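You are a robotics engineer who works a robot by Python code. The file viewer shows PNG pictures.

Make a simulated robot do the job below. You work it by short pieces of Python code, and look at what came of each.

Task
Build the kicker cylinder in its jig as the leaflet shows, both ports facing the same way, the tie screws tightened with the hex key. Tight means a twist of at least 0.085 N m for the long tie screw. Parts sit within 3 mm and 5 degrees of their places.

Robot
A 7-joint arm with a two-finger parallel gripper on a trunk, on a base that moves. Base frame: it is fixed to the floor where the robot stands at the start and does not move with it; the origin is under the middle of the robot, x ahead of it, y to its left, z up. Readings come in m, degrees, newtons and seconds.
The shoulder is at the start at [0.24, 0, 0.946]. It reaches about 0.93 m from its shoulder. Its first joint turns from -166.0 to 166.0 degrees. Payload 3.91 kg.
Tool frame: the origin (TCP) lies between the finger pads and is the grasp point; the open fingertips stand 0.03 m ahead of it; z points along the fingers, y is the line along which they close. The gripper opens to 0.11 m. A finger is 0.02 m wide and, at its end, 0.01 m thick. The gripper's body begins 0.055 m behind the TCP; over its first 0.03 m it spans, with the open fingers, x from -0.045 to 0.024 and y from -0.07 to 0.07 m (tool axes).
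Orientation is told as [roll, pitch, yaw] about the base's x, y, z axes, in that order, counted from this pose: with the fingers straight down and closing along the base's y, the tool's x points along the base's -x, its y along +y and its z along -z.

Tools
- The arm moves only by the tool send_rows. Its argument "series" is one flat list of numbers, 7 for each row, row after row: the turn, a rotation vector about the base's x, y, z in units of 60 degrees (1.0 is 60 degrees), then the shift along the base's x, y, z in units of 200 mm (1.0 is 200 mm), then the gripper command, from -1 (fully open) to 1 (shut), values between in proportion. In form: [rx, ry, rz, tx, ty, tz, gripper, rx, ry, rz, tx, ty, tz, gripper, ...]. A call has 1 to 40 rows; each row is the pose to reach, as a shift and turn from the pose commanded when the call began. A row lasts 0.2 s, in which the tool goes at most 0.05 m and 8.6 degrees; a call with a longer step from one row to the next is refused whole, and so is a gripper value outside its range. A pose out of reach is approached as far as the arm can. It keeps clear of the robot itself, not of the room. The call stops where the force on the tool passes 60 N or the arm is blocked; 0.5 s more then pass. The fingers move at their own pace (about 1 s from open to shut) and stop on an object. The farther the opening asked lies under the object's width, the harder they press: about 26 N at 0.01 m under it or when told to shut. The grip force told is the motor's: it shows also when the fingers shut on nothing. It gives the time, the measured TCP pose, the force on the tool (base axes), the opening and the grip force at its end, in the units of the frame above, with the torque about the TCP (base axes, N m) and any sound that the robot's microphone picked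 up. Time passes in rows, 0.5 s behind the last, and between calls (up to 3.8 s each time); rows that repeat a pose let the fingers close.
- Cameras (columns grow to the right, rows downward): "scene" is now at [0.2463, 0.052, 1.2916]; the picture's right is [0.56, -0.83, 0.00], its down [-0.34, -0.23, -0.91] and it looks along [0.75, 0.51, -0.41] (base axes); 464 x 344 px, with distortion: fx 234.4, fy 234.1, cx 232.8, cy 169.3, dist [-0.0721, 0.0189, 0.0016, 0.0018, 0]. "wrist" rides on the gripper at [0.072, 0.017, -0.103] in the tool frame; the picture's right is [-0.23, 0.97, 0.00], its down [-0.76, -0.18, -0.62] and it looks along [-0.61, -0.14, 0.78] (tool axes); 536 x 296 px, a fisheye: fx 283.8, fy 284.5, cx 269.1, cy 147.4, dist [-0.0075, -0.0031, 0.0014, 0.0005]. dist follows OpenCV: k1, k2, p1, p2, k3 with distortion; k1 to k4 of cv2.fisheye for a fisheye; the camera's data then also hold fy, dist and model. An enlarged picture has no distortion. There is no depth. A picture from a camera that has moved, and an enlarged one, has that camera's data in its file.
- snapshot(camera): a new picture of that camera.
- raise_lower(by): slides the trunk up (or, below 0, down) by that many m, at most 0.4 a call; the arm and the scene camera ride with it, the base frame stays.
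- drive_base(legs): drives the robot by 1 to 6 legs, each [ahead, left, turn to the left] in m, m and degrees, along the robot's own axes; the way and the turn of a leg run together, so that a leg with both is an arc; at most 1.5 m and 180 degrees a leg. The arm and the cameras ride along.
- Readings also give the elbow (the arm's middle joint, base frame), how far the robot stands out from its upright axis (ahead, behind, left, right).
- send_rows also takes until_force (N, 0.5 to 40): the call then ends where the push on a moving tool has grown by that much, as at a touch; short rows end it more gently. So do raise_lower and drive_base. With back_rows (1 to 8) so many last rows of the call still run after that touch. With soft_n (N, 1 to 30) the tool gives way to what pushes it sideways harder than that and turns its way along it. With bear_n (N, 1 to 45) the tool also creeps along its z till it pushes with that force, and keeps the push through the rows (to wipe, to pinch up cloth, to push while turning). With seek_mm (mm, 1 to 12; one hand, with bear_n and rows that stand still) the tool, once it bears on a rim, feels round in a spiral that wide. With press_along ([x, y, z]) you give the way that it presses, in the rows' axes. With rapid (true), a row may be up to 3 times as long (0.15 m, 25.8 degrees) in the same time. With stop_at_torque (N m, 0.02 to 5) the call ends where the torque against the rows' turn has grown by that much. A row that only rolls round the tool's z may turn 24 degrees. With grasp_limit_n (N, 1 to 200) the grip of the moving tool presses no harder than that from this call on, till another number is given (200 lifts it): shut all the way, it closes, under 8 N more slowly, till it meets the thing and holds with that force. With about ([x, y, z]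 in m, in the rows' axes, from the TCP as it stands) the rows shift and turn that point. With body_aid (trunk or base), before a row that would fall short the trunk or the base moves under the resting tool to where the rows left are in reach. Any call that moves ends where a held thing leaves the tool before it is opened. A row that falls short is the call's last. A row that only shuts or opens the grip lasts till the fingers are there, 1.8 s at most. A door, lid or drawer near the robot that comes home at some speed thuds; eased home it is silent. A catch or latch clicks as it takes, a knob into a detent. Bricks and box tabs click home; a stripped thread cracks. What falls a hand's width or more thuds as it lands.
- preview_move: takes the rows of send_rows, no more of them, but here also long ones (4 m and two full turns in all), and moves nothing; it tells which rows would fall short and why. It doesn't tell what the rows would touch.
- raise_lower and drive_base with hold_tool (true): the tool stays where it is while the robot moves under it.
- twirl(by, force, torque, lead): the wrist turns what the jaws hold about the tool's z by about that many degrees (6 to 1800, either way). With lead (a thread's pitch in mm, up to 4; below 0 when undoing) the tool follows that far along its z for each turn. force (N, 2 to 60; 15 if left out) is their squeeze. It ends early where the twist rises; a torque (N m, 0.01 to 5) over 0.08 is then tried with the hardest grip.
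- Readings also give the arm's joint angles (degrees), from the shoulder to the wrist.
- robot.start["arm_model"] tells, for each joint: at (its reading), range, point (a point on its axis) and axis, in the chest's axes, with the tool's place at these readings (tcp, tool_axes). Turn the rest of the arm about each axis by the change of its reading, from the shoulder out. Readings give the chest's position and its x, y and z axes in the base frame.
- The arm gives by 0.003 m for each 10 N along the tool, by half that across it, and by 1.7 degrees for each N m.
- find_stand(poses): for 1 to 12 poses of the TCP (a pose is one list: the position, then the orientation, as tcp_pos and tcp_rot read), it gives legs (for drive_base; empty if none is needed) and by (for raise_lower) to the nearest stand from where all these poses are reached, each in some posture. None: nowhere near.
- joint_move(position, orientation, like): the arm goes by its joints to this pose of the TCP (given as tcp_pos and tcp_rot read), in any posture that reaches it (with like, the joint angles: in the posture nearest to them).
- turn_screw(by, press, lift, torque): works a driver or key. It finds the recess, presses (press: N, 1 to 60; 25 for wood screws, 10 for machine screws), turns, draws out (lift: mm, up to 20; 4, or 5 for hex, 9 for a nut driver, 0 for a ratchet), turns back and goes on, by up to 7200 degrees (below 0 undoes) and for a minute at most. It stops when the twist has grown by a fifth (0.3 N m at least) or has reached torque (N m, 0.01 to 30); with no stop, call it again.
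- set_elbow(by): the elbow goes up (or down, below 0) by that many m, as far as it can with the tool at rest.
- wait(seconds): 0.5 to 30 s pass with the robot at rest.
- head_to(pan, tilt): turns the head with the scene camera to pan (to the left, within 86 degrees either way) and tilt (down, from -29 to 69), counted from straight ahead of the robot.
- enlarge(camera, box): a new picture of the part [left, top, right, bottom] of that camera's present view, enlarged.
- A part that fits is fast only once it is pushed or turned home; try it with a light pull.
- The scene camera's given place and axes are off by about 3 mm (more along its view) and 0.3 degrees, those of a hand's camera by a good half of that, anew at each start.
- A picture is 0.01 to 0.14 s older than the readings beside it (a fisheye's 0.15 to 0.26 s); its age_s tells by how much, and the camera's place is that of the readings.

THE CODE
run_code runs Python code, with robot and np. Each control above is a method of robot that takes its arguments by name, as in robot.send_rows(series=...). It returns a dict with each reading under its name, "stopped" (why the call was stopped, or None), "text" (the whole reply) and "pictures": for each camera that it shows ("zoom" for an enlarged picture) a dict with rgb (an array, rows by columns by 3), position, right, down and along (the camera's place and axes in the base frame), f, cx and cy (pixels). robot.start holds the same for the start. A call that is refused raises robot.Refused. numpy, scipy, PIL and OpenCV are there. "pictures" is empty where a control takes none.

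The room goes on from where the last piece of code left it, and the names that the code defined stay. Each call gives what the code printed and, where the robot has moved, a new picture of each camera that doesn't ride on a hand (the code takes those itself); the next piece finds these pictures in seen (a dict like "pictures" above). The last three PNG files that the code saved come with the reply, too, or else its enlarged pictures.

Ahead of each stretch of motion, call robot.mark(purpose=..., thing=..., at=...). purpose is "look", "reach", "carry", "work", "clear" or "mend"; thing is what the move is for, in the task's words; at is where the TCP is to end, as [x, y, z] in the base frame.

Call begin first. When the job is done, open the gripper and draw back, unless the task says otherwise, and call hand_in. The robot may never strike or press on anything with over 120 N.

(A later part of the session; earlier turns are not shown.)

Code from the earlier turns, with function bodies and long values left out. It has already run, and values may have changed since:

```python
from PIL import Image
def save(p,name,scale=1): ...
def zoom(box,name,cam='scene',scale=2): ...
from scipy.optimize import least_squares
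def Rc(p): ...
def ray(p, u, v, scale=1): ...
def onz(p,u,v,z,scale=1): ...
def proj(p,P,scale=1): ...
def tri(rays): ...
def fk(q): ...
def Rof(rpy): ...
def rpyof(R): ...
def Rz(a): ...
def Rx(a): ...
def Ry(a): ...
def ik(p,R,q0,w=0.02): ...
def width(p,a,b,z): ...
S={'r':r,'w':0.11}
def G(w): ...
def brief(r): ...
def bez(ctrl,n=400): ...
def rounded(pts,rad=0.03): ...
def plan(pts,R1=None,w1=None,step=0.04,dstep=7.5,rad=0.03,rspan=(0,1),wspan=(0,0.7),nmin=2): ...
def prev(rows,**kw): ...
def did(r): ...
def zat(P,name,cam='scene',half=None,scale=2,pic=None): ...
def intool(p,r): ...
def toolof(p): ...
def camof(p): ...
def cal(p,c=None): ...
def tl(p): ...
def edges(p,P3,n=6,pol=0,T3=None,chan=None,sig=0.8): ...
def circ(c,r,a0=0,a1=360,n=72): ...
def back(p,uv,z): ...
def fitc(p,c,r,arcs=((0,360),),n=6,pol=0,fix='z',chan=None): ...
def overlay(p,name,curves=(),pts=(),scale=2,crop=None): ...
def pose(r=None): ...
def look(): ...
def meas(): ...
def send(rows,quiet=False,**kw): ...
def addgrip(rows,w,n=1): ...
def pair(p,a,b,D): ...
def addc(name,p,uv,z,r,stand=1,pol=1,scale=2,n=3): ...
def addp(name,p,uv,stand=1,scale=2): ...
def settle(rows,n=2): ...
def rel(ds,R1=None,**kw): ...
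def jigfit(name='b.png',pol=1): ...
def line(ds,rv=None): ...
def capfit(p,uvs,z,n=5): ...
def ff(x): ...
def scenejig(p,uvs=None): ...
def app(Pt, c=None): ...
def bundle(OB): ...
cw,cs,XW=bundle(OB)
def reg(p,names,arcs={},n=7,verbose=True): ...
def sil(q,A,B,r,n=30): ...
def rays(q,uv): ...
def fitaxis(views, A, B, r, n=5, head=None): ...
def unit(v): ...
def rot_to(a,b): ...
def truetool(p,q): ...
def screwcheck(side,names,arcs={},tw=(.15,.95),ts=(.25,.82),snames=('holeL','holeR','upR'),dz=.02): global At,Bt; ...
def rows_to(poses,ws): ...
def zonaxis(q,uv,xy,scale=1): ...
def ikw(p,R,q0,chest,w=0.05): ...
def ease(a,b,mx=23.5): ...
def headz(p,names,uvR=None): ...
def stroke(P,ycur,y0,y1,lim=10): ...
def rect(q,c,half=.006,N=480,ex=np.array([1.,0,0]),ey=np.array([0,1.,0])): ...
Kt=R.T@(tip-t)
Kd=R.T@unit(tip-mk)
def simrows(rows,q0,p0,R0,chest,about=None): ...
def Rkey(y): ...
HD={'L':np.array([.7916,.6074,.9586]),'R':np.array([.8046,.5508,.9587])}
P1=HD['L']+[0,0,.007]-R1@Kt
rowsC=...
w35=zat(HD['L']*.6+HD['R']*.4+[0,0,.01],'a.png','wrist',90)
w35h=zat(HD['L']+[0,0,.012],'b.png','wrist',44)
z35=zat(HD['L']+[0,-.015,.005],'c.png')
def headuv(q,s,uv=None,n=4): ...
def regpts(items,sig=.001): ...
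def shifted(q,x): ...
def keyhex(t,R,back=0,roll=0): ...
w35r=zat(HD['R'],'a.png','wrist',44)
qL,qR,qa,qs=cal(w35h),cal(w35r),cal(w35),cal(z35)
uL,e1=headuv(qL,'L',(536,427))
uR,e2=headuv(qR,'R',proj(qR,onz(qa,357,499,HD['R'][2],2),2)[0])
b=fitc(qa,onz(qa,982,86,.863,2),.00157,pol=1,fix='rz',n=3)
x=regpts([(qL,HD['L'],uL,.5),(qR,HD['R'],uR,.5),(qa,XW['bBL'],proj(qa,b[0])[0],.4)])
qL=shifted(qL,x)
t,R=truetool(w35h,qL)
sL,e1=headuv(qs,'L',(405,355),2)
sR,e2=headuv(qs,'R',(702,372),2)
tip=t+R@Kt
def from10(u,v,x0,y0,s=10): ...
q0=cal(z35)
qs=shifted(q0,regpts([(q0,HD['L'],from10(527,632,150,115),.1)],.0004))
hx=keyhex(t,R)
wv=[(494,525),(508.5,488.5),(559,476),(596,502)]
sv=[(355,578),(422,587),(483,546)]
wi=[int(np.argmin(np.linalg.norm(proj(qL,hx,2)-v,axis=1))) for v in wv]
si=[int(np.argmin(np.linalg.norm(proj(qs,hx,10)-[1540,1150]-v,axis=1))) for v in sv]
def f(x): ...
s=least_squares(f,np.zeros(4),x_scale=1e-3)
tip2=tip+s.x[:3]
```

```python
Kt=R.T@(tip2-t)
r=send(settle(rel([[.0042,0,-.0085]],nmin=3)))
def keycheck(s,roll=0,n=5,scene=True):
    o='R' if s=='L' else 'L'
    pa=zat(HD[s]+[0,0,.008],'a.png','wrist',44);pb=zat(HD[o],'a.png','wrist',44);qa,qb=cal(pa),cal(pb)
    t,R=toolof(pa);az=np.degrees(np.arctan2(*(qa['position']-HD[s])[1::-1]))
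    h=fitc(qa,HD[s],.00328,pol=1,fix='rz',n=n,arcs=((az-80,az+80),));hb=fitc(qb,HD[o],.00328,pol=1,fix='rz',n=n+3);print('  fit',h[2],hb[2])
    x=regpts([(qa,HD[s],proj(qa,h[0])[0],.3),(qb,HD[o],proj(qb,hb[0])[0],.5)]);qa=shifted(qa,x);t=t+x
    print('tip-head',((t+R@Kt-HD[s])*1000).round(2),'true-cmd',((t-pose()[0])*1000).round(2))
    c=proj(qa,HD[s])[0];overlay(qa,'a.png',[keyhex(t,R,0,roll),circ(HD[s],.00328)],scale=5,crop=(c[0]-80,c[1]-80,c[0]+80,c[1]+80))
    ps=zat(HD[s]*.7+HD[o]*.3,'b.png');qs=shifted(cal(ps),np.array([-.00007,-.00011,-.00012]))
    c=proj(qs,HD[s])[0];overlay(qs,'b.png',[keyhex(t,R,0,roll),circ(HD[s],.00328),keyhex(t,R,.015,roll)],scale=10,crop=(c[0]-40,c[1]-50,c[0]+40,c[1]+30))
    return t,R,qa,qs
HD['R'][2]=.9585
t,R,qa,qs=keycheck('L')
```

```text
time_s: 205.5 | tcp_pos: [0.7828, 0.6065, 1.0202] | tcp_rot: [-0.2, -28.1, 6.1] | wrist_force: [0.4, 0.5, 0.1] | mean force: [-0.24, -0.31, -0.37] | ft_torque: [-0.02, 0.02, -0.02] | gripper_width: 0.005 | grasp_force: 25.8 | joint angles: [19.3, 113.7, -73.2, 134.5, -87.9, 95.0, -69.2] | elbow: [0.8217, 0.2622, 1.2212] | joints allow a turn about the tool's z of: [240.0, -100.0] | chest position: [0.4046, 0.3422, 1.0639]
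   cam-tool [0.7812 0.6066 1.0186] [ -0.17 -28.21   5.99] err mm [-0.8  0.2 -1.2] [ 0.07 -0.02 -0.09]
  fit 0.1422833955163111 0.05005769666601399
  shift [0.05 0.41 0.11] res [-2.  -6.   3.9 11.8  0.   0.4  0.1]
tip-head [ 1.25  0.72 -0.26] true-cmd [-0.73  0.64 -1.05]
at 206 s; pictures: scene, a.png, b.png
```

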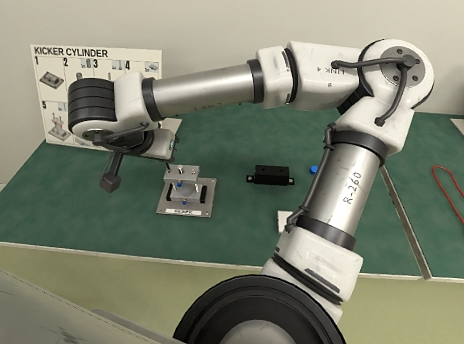

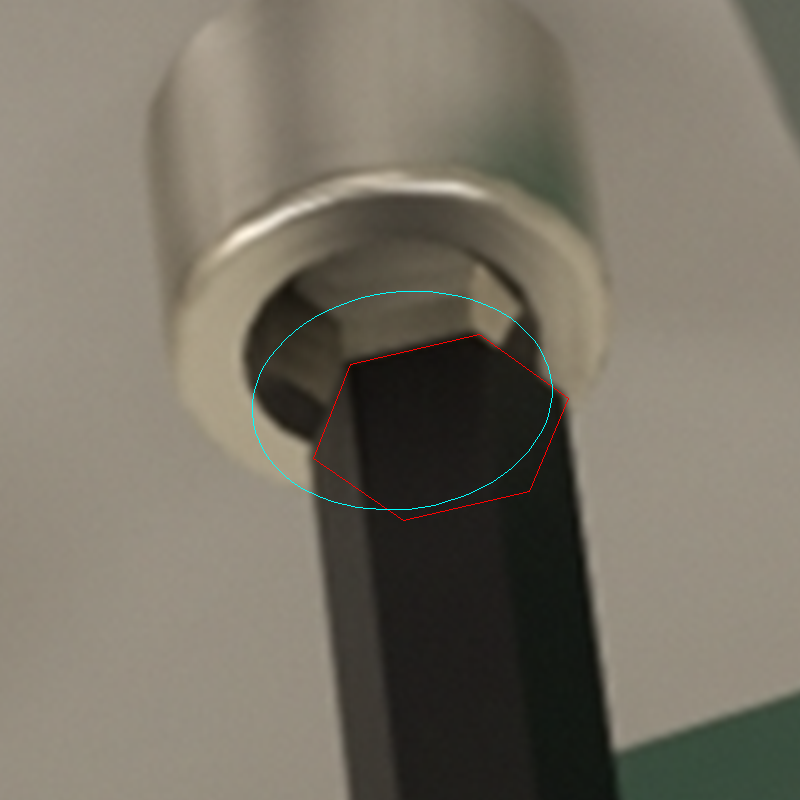

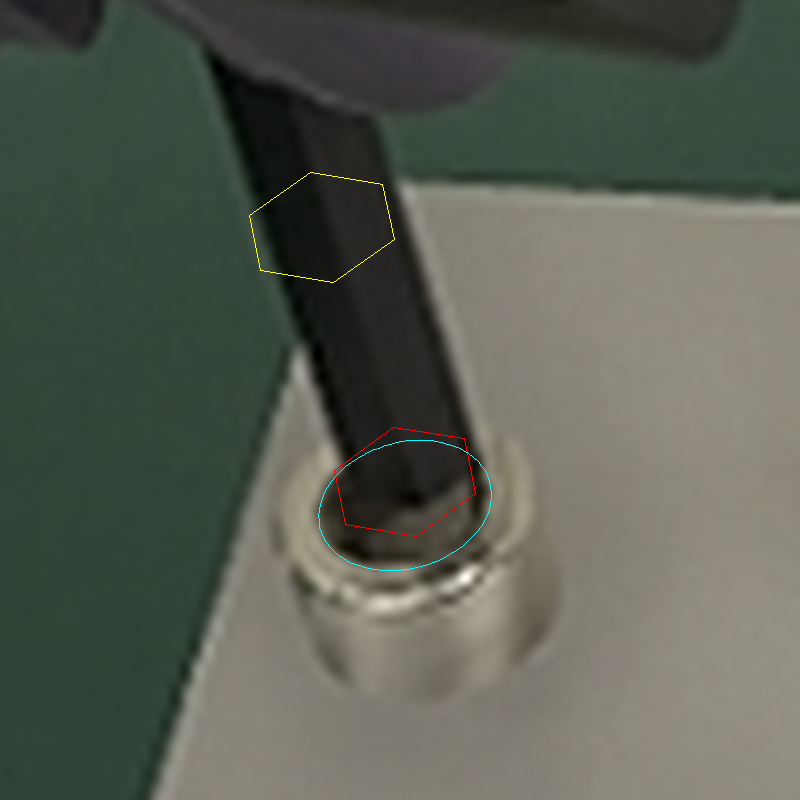

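```python
def keymanual(s,t,R,qa,qs,wc,sc_off,head_off=(0,0)):
    # wc: true socket centre in the 5x wrist crop; sc_off: (real - drawn) of the key's hex in the 10x scene crop
    c=proj(qa,HD[s])[0];x0,y0=int((c[0]-80)*5)/5,int((c[1]-80)*5)/5;uv=from10(*wc,x0,y0,5)
    tip=t+R@Kt;us=proj(qs,tip)[0]+(np.array(sc_off)-head_off)/10
    def f(x): return np.r_[(proj(shifted(qa,x),HD[s])[0]-uv)/.3,(proj(qs,tip+x)[0]-us)/.25]
    z=least_squares(f,np.zeros(3),x_scale=1e-3);t=t+z.x;print(z.fun.round(1),'tip-head',((t+R@Kt-HD[s])*1000).round(2),'true-cmd',((t-pose()[0])*1000).round(2));return t
tt=keymanual('L',t,R,qa,qs,(391.5,348),(-4,-28))
```

```text
[-0.  -0.   0.   0.1] tip-head [1.63 0.8  0.95] true-cmd [-0.36  0.72  0.17]
at 206 s; pictures: none, as the robot has not moved
```

```python
c0=pose()
r=send(settle(line([[-1.35,-.68,.3]])))
t,R,qa,qs=keycheck('L',n=9)
```

```text
time_s: 206.2 | tcp_pos: [0.7808, 0.606, 1.0187] | tcp_rot: [-0.2, -28.1, 6.1] | wrist_force: [-0.5, 0.3, 0.4] | mean force: [0.29, 0.27, -0.46] | ft_torque: [-0.05, -0.01, 0.0] | gripper_width: 0.005 | grasp_force: 26.0 | joint angles: [19.3, 113.8, -73.0, 134.8, -87.7, 95.1, -68.9] | elbow: [0.8179, 0.2608, 1.2196] | joints allow a turn about the tool's z of: [240.0, -100.0] | chest position: [0.4046, 0.3422, 1.0639]
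   cam-tool [0.7794 0.6065 1.02  ] [ -0.29 -28.11   6.15] err mm [-1.2  0.8 -0. ] [-0.05  0.07  0.01]
  fit 0.07603197959965384 0.011438347484262618
  shift [0.92 0.07 0.03] res [  2.9   9.1  -5.7 -17.8   0.9   0.1   0. ]
tip-head [0.26 0.16 1.09] true-cmd [-0.29  0.87  0.02]
at 206 s; pictures: scene, a.png, b.png
```

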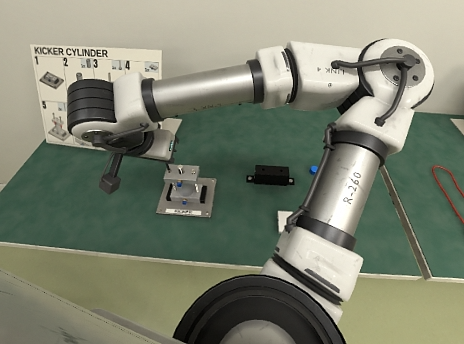

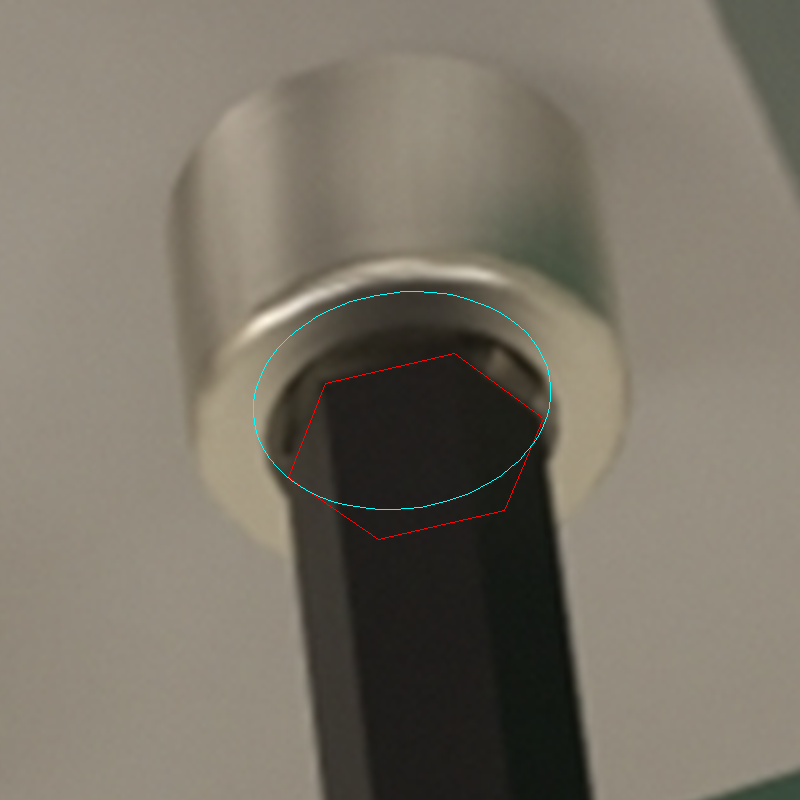

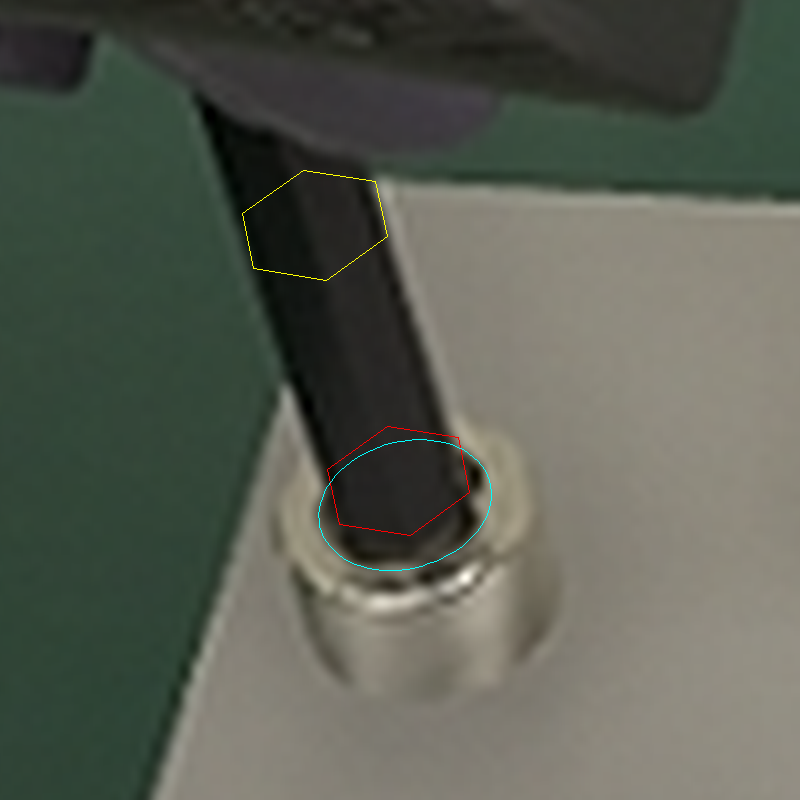

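```python
tt=keymanual('L',t,R,qa,qs,(412.5,435),(-4,10));e=(tt+R@Kt-HD['L'])*1000
dx,dy=-e[0]*.8,-e[1]*.8;c0=pose()
robot.mark(purpose='work',thing='left tie screw, with the hex key',at=list(c0[0]-[0,0,.0045]))
r=send(settle(line([[dx,dy,z] for z in(-.3,-1.3,-2.3,-3.3,-4.3,-5.2)])),until_force=6)
t,R,qa,qs=keycheck('L',n=9)
```

```text
[-0.6 -0.9  0.6  3.1] tip-head [-0.32  0.06  0.71] true-cmd [-0.86  0.77 -0.36]
time_s: 208.0 | tcp_pos: [0.7812, 0.604, 1.0157] | tcp_rot: [0.0, -28.2, 6.0] | wrist_force: [-1.7, 1.8, 2.7] | mean force: [-1.0, 2.02, 1.82] | ft_torque: [0.13, 0.01, 0.06] | gripper_width: 0.005 | grasp_force: 25.8 | joint angles: [19.5, 113.5, -73.5, 135.3, -88.4, 94.6, -68.6] | elbow: [0.8189, 0.2617, 1.215] | joints allow a turn about the tool's z of: [240.0, -100.0] | chest position: [0.4044, 0.3423, 1.064]
   cam-tool [0.7798 0.6058 1.0153] [  0.14 -28.25   5.97] err mm [-1.1  0.2  0.4] [ 0.34 -0.02  0.04]
  fit 0.013035608701757401 0.03349642354636339
  shift [0.15 0.01 0.13] res [ 0.7  2.2 -1.4 -4.3  0.2  0.   0.1]
tip-head [-0.02 -0.16 -3.54] true-cmd [-0.92  0.18  0.56]
at 208 s; pictures: scene, a.png, b.png
```

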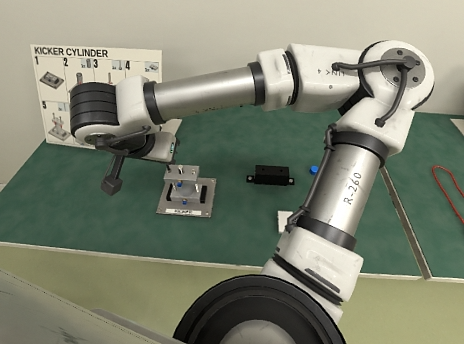

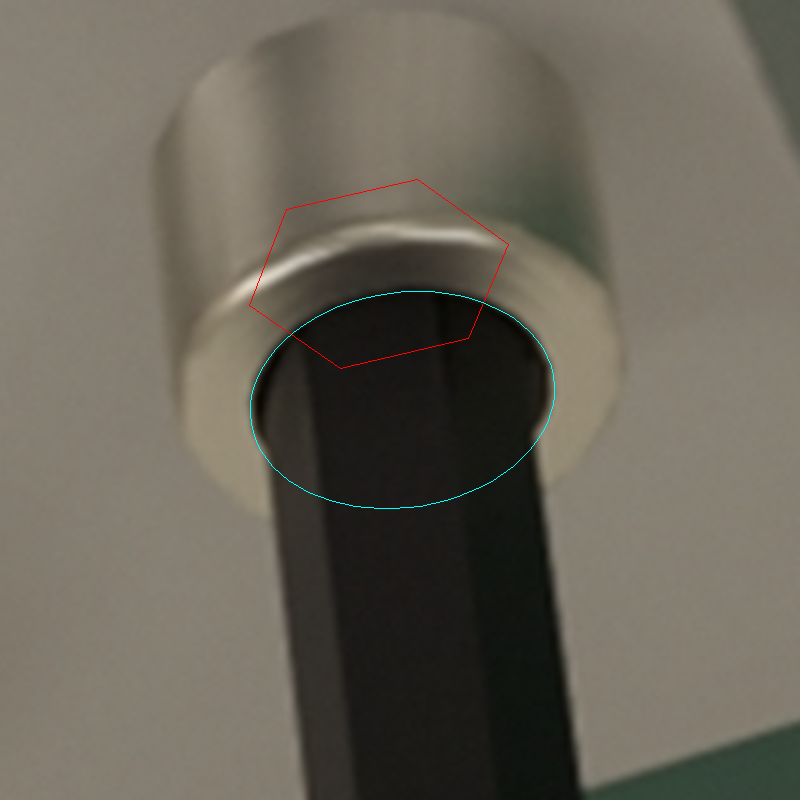

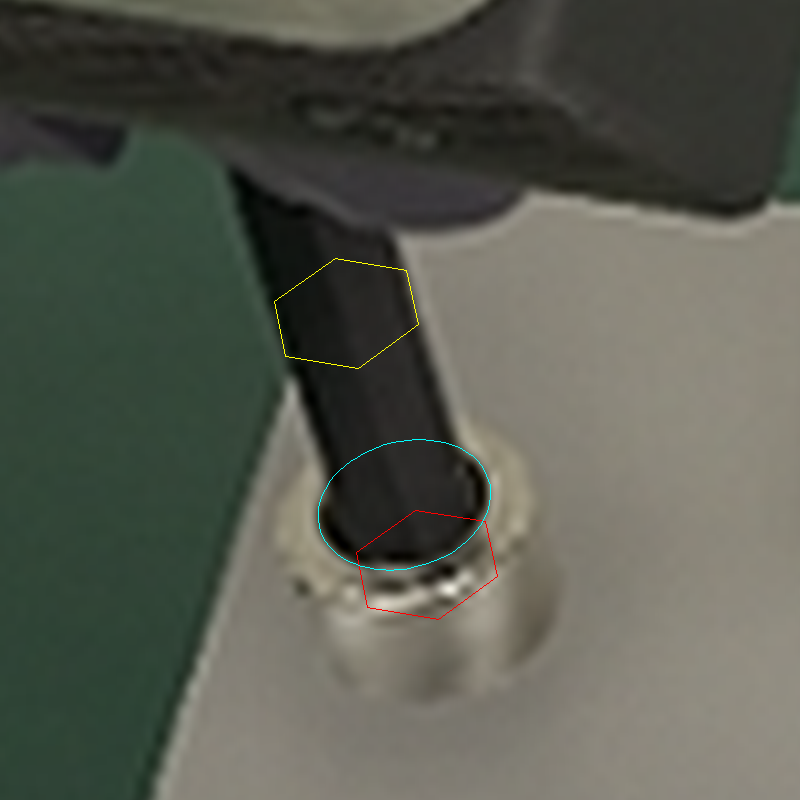

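```python
def twist(r,R=None):
    R=pose()[1] if R is None else R;F=np.array(r.get('mean force') or r['wrist_force']);return float(r['ft_torque'][2]+np.cross(-(R@Kt),F)[2])
def keyyaw(R): return np.degrees(np.arctan2(R[1,1],R[0,1]))-90
def turnkey(deg,step=7.5,stop=.15,shift=(0,0,0),lead=1.0):
    n=int(np.ceil(abs(deg)/step));ab=pose()[1]@Kt;c0=pose()
    rows=line([np.array(shift)*min(1,i/2)+[0,0,-lead*deg/360*i/n] for i in range(1,n+1)],[[0,0,-deg*i/n] for i in range(1,n+1)])
    r=send(settle(rows),about=[float(x) for x in ab],stop_at_torque=stop)
    t,R=meas()
    if r['stopped']:
        a=-((keyyaw(c0[1])-keyyaw(R)+20)%360-20);Q=Rz(a);S['cmd']=(c0[0]+ab-Q@ab+np.array(shift)/1000+[0,0,lead*a/360e3],Q@c0[1])
    print('yaw',round(keyyaw(R),1),'twist',round(twist(r,R),3),'F',r.get('mean force'),r['wrist_force']);return r
def keypics(s):
    p=zat(HD[s]+[0,0,.018],'a.png','wrist',44);ps=zat(HD[s]+[0,0,.04],'b.png',half=50);return p,ps
r=turnkey(80,shift=(0,.1,0));pk=keypics('L')
```

```text
time_s: 210.7 | tcp_pos: [0.7897, 0.6181, 1.016] | tcp_rot: [-0.5, -28.5, -73.8] | wrist_force: [-1.4, 0.1, 4.5] | mean force: [-1.68, 1.35, 4.43] | ft_torque: [0.02, 0.1, 0.01] | gripper_width: 0.005 | grasp_force: 26.4 | joint angles: [2.6, 117.3, -89.1, 109.6, -64.1, 110.4, -1.5] | elbow: [0.8286, 0.3572, 1.2311] | joints allow a turn about the tool's z of: [170.0, -170.0] | chest position: [0.4036, 0.3418, 1.0651]
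   cam-tool [0.7887 0.6198 1.0165] [ -0.46 -28.45 -73.86] err mm [-0.8  1.8  1.9] [-0.3   0.11 -0.07]
yaw -74.1 twist 0.025 F [-1.68, 1.35, 4.43] [-1.4, 0.1, 4.5]
at 211 s; pictures: scene, a.png, b.png
```

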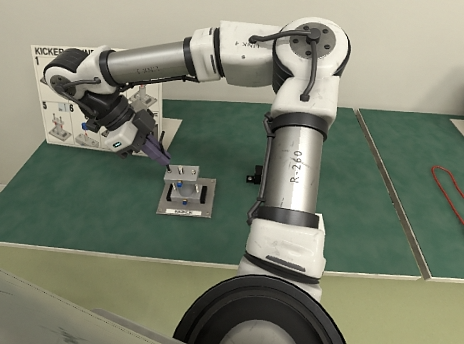

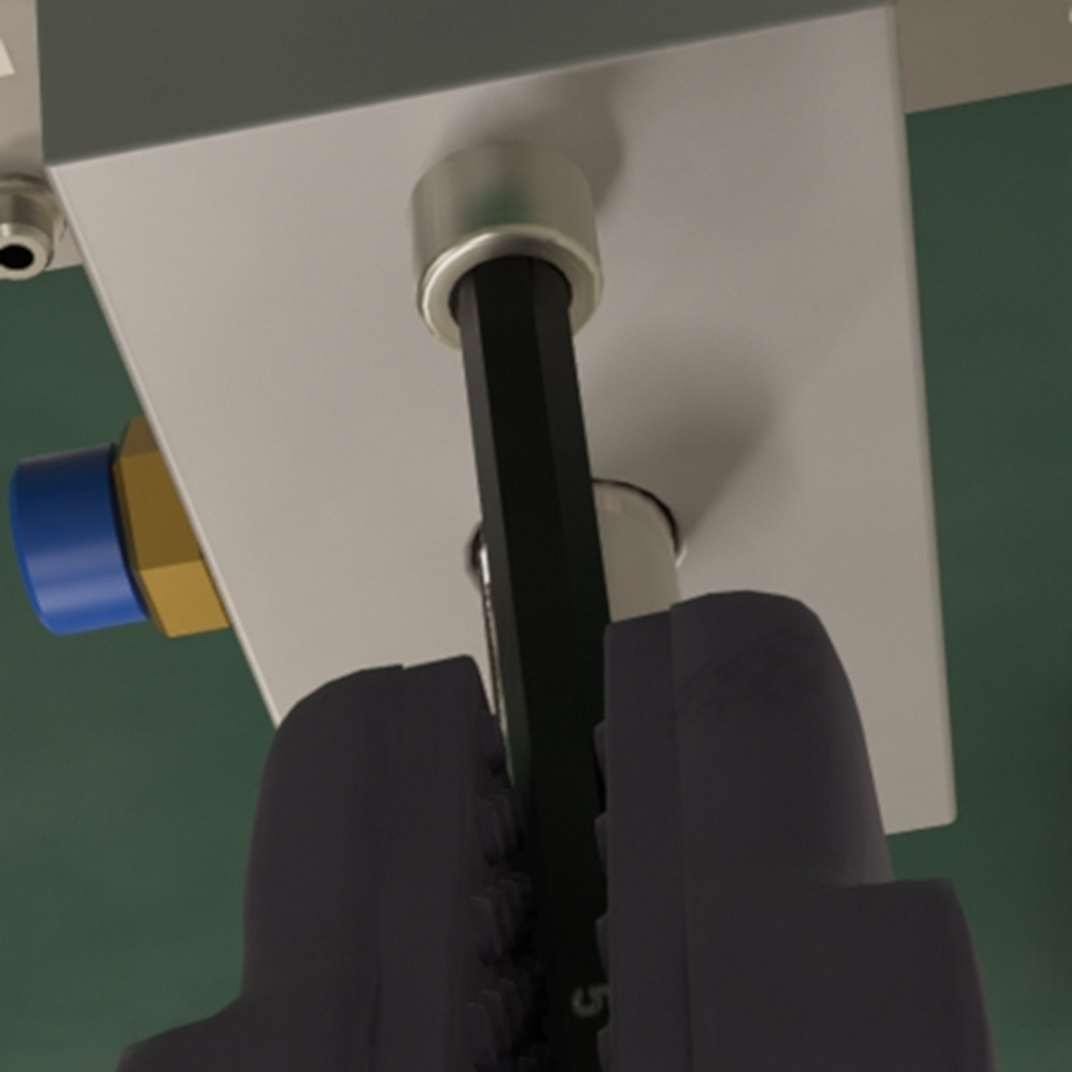

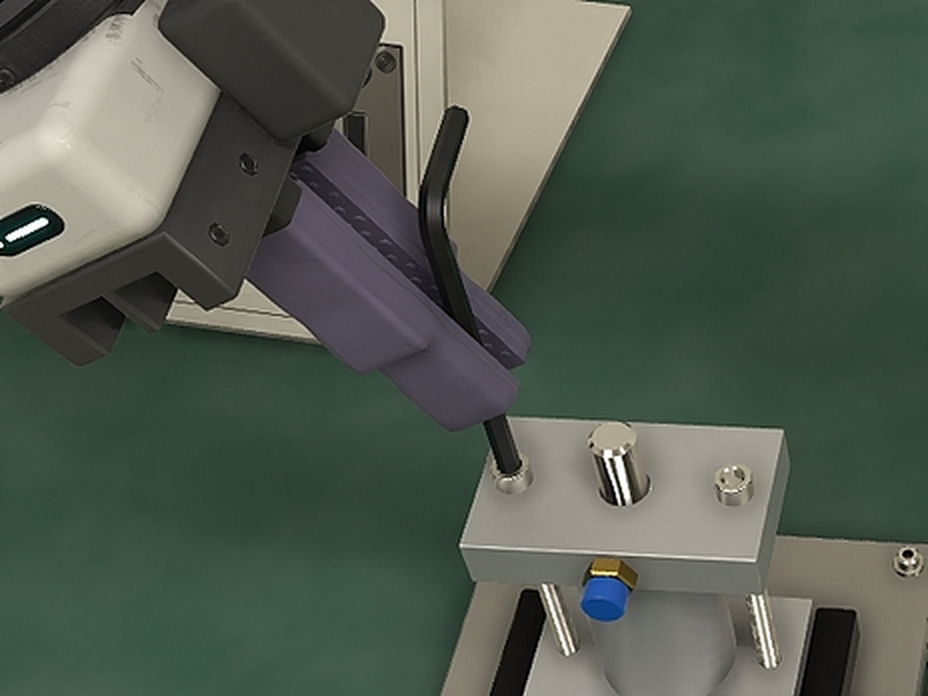

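```python
r=turnkey(110,step=5,stop=.12,shift=(-.2,.2,.4));pk=keypics('L')
```

```text
time_s: 214.8 | tcp_pos: [0.8028, 0.6114, 1.0164] | tcp_rot: [0.1, -28.3, -157.6] | wrist_force: [-0.4, 0.2, -0.6] | ft_torque: [-0.02, -0.02, 0.05] | gripper_width: 0.0041 | grasp_force: 25.7 | joint angles: [13.7, 111.9, -88.5, 100.6, -42.7, 100.1, 65.1] | elbow: [0.8326, 0.2926, 1.1987] | joints allow a turn about the tool's z of: [110.0, -250.0] | chest position: [0.4032, 0.3427, 1.0638] | stopped in row 18: the torque grew by the amount asked; the commanded pose is now the measured one
   cam-tool [0.8032 0.6126 1.0155] [   0.17  -28.37 -157.47] err mm [0. 0. 0.] [0. 0. 0.]
yaw -157.4 twist 0.054 F None [-0.4, 0.2, -0.6]
at 216 s; pictures: scene, a.png, b.png
```

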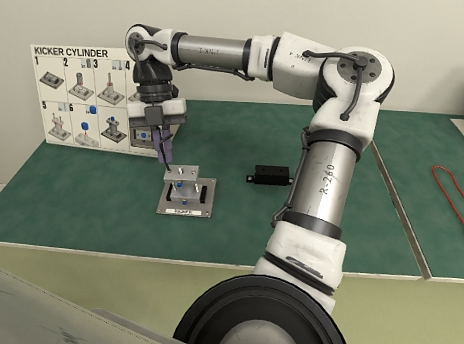

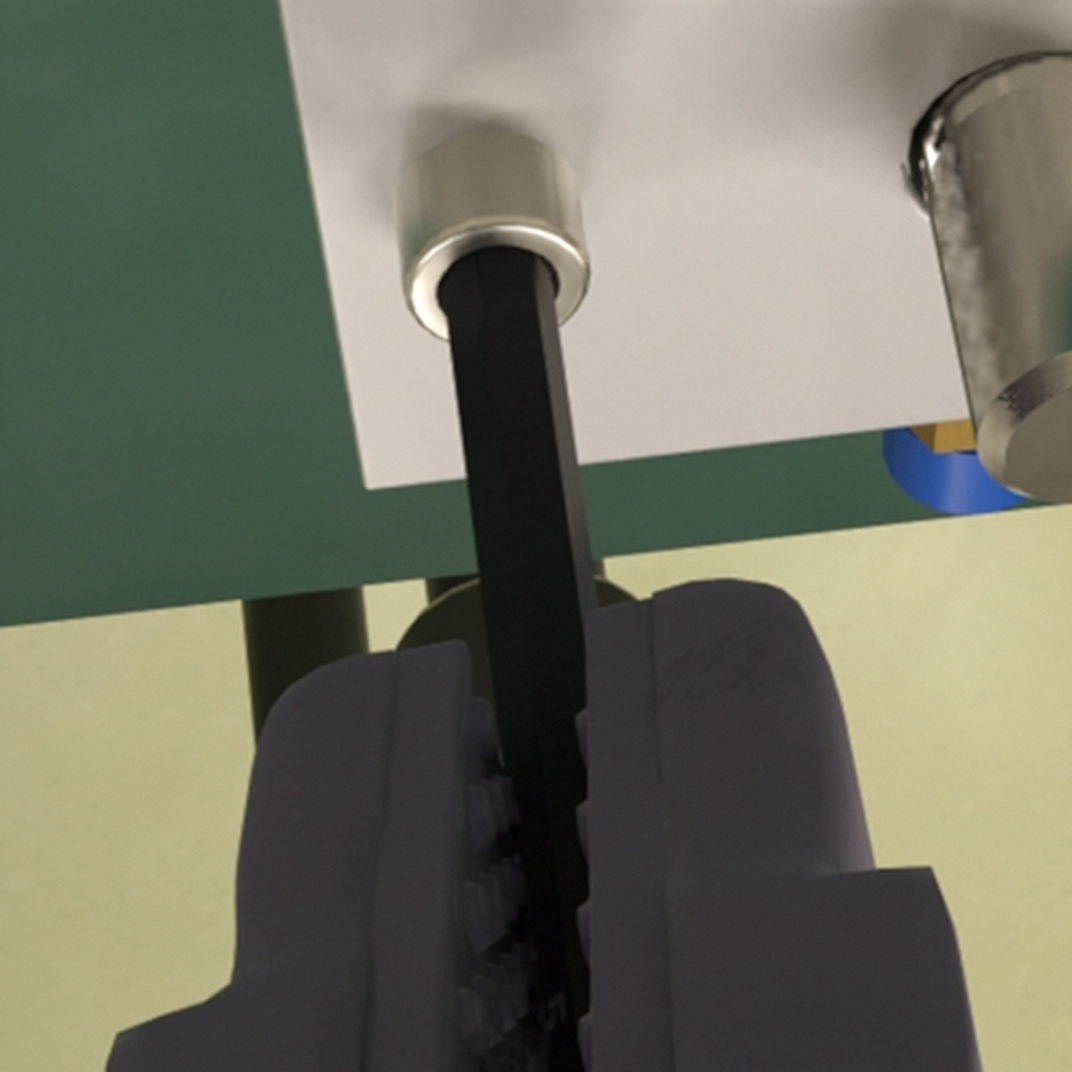

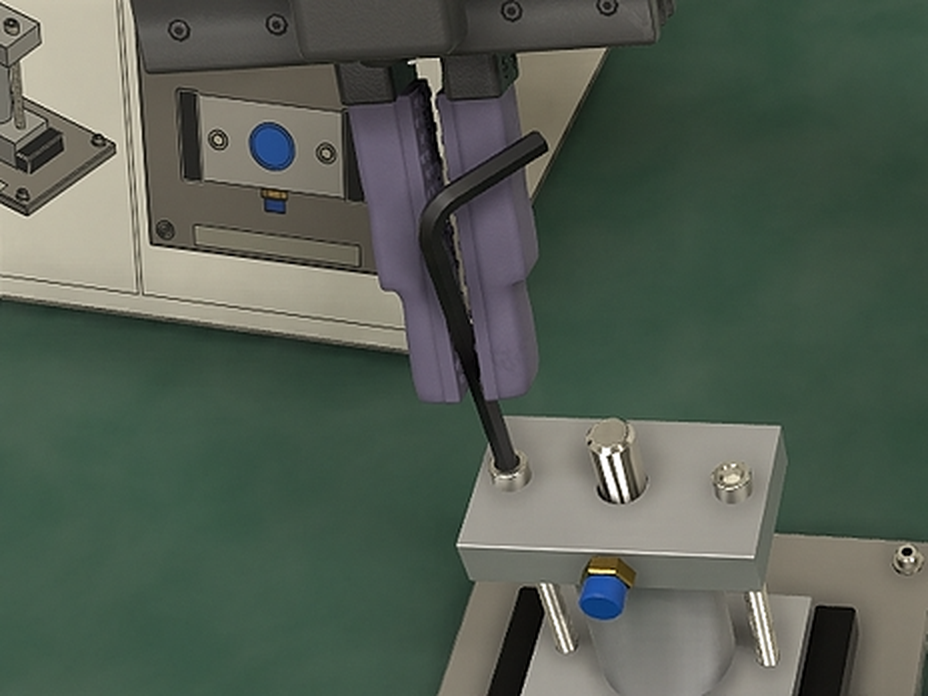

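```python
def armang(ps,uv,s,z):
    qs=shifted(cal(ps),np.array([-.0001,-.0001,-.0001]));X=onz(qs,*uv,z,2)-HD[s];return round(np.degrees(np.arctan2(X[1],X[0])),1),round(np.linalg.norm(X[:2])*1000,1)
print(armang(pk[1],(541,141),'L',.9547+.0925))
r=turnkey(6,step=2,stop=.2,shift=(0,0,-.5));pk=keypics('L')
```

```text
(np.float64(-27.3), np.float64(31.9))
time_s: 217.2 | tcp_pos: [0.8036, 0.61, 1.0156] | tcp_rot: [0.3, -28.2, -163.5] | wrist_force: [-0.3, 0.8, -1.3] | mean force: [-0.16, 0.13, 1.31] | ft_torque: [-0.04, 0.09, 0.11] | gripper_width: 0.0041 | grasp_force: 25.8 | joint angles: [15.5, 112.4, -88.6, 101.4, -41.4, 97.5, 69.4] | elbow: [0.8331, 0.2818, 1.202] | joints allow a turn about the tool's z of: [110.0, -250.0] | chest position: [0.4031, 0.3428, 1.0638]
   cam-tool [0.8023 0.6111 1.0159] [   0.16  -28.22 -163.55] err mm [-1.1  0.9  1.6] [-0.34 -0.07 -0.1 ]
yaw -163.5 twist 0.112 F [-0.16, 0.13, 1.31] [-0.3, 0.8, -1.3]
at 217 s; pictures: scene, a.png, b.png
```

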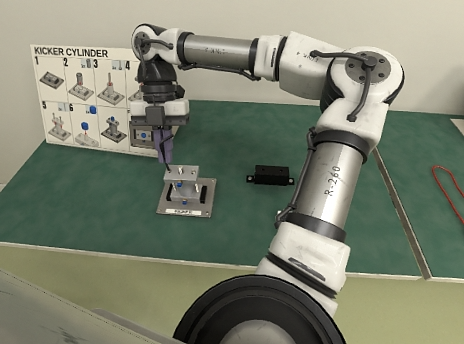

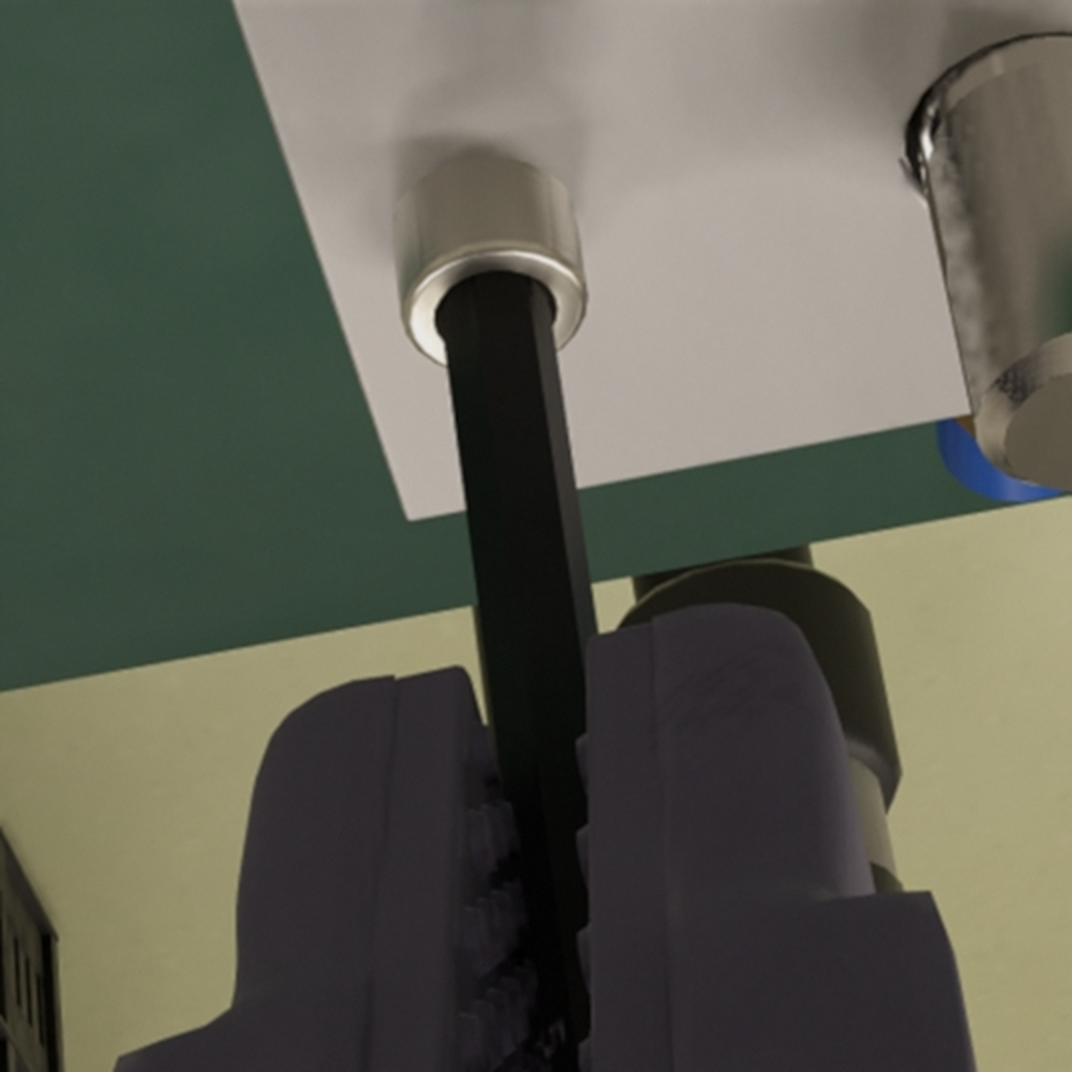

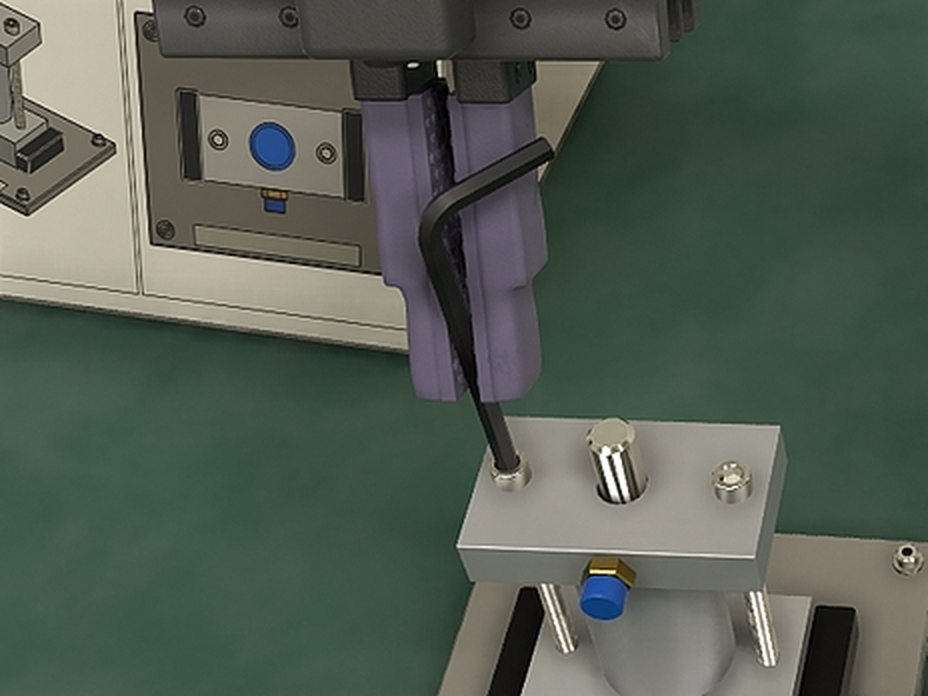

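```python
print(armang(pk[1],(547,147),'L',.9547+.0925))
r=turnkey(6,step=2,stop=.12);pk=keypics('L')
```

```text
(np.float64(-32.3), np.float64(31.6))
time_s: 219.1 | tcp_pos: [0.8035, 0.6079, 1.0151] | tcp_rot: [0.1, -28.0, -169.6] | wrist_force: [3.4, 1.4, 0.6] | mean force: [3.04, 1.53, -0.13] | ft_torque: [-0.06, -0.08, 0.19] | gripper_width: 0.0041 | grasp_force: 25.9 | joint angles: [17.4, 110.6, -86.4, 102.7, -42.3, 96.2, 75.9] | elbow: [0.8344, 0.2684, 1.1918] | joints allow a turn about the tool's z of: [100.0, -260.0] | chest position: [0.4027, 0.3425, 1.0633]
   cam-tool [0.8038 0.6093 1.0149] [   0.11  -27.83 -169.67] err mm [0.  0.4 0.6] [-0.24 -0.4  -0.25]
yaw -169.6 twist 0.2 F [3.04, 1.53, -0.13] [3.4, 1.4, 0.6]
at 219 s; pictures: scene, a.png, b.png
```

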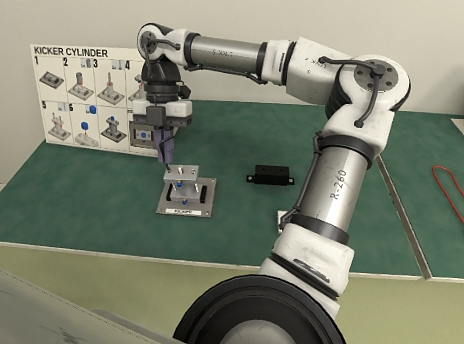

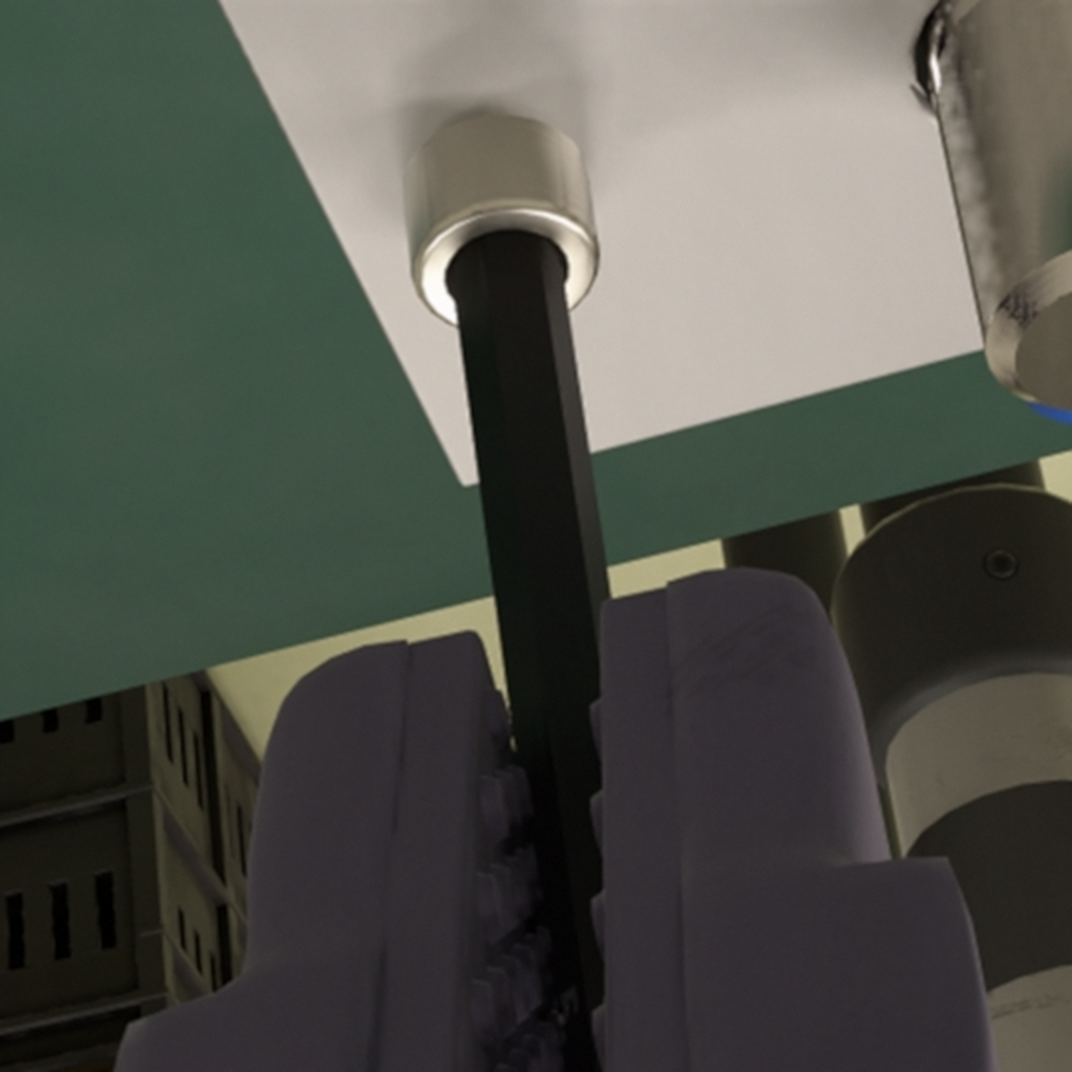

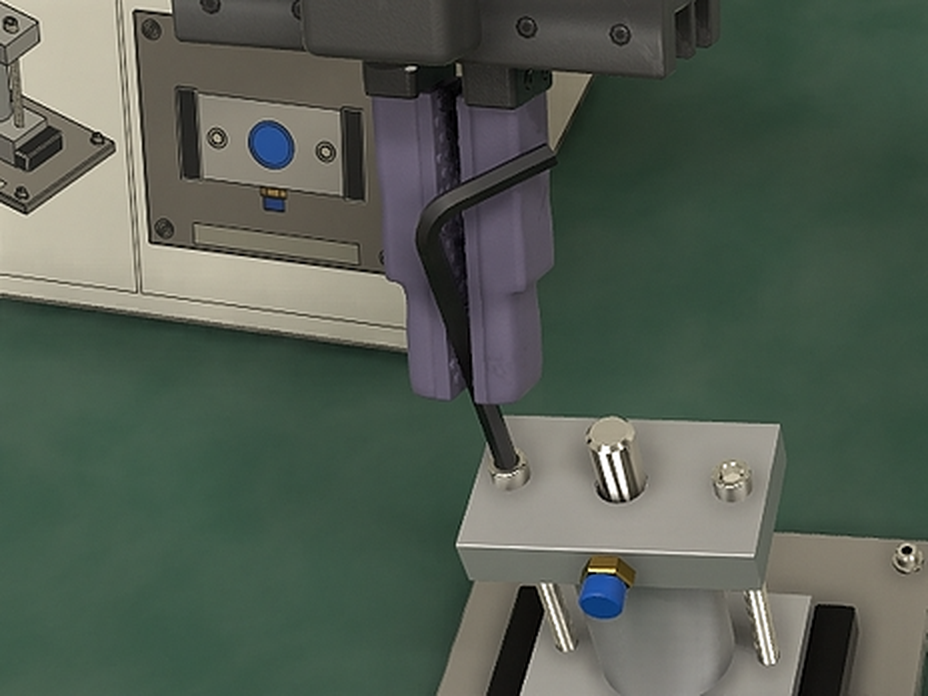

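```python
print(armang(pk[1],(552,153),'L',.9547+.0925))
HD['L'][2]=.9582
pa=zat(HD['L']*.55+HD['R']*.45,'c.png','wrist',100);pb=zat(HD['R'],'b.png','wrist',44);qa=cal(pk[0]);qb=cal(pb);t,R=toolof(pa)
h=fitc(qa,onz(qa,507,275,.9582,2),.00328,pol=1,fix='rz',n=3,arcs=((-80,85),));hb=fitc(qb,HD['R'],.00328,pol=1,fix='rz',n=8);print(h[:3],hb[:3])
x=regpts([(qa,HD['L'],proj(qa,h[0])[0],.3),(qb,HD['R'],proj(qb,hb[0])[0],np.array([.5,5]))]);qa=shifted(qa,x);qb=shifted(qb,x);t=t+x
print('R head',zonaxis(qb,proj(cal(pb),hb[0])[0],HD['R'][:2]),'tip-head',(t+R@Kt-HD['L'])*1000)
overlay(qa,'a.png',[keyhex(t,R,b,33) for b in(.004,.012,.022)],scale=4,crop=(170,50,370,350))
qs=shifted(cal(pk[1]),np.array([-.0001,-.0001,-.0001]));overlay(qs,'b.png',[keyhex(t,R,b,33) for b in(.004,.03,.06,.08)],scale=5,crop=(180,60,340,260))
```

```text
(np.float64(-38.1), np.float64(31.4))
(array([0.7929, 0.6075, 0.9582]), 0.00328, 0.03671269960726009) (array([0.8044, 0.5516, 0.9585]), 0.00328, 0.11487605964862575)
  shift [ 1.08 -0.05  2.16] res [-0.2  0.1  0.4 -1.6  1.1 -0.   2.2]
R head [0.8045 0.5511 0.9597] tip-head [ 2.173  -0.2849 -1.5889]
at 219 s; pictures: c.png, a.png, b.png
```

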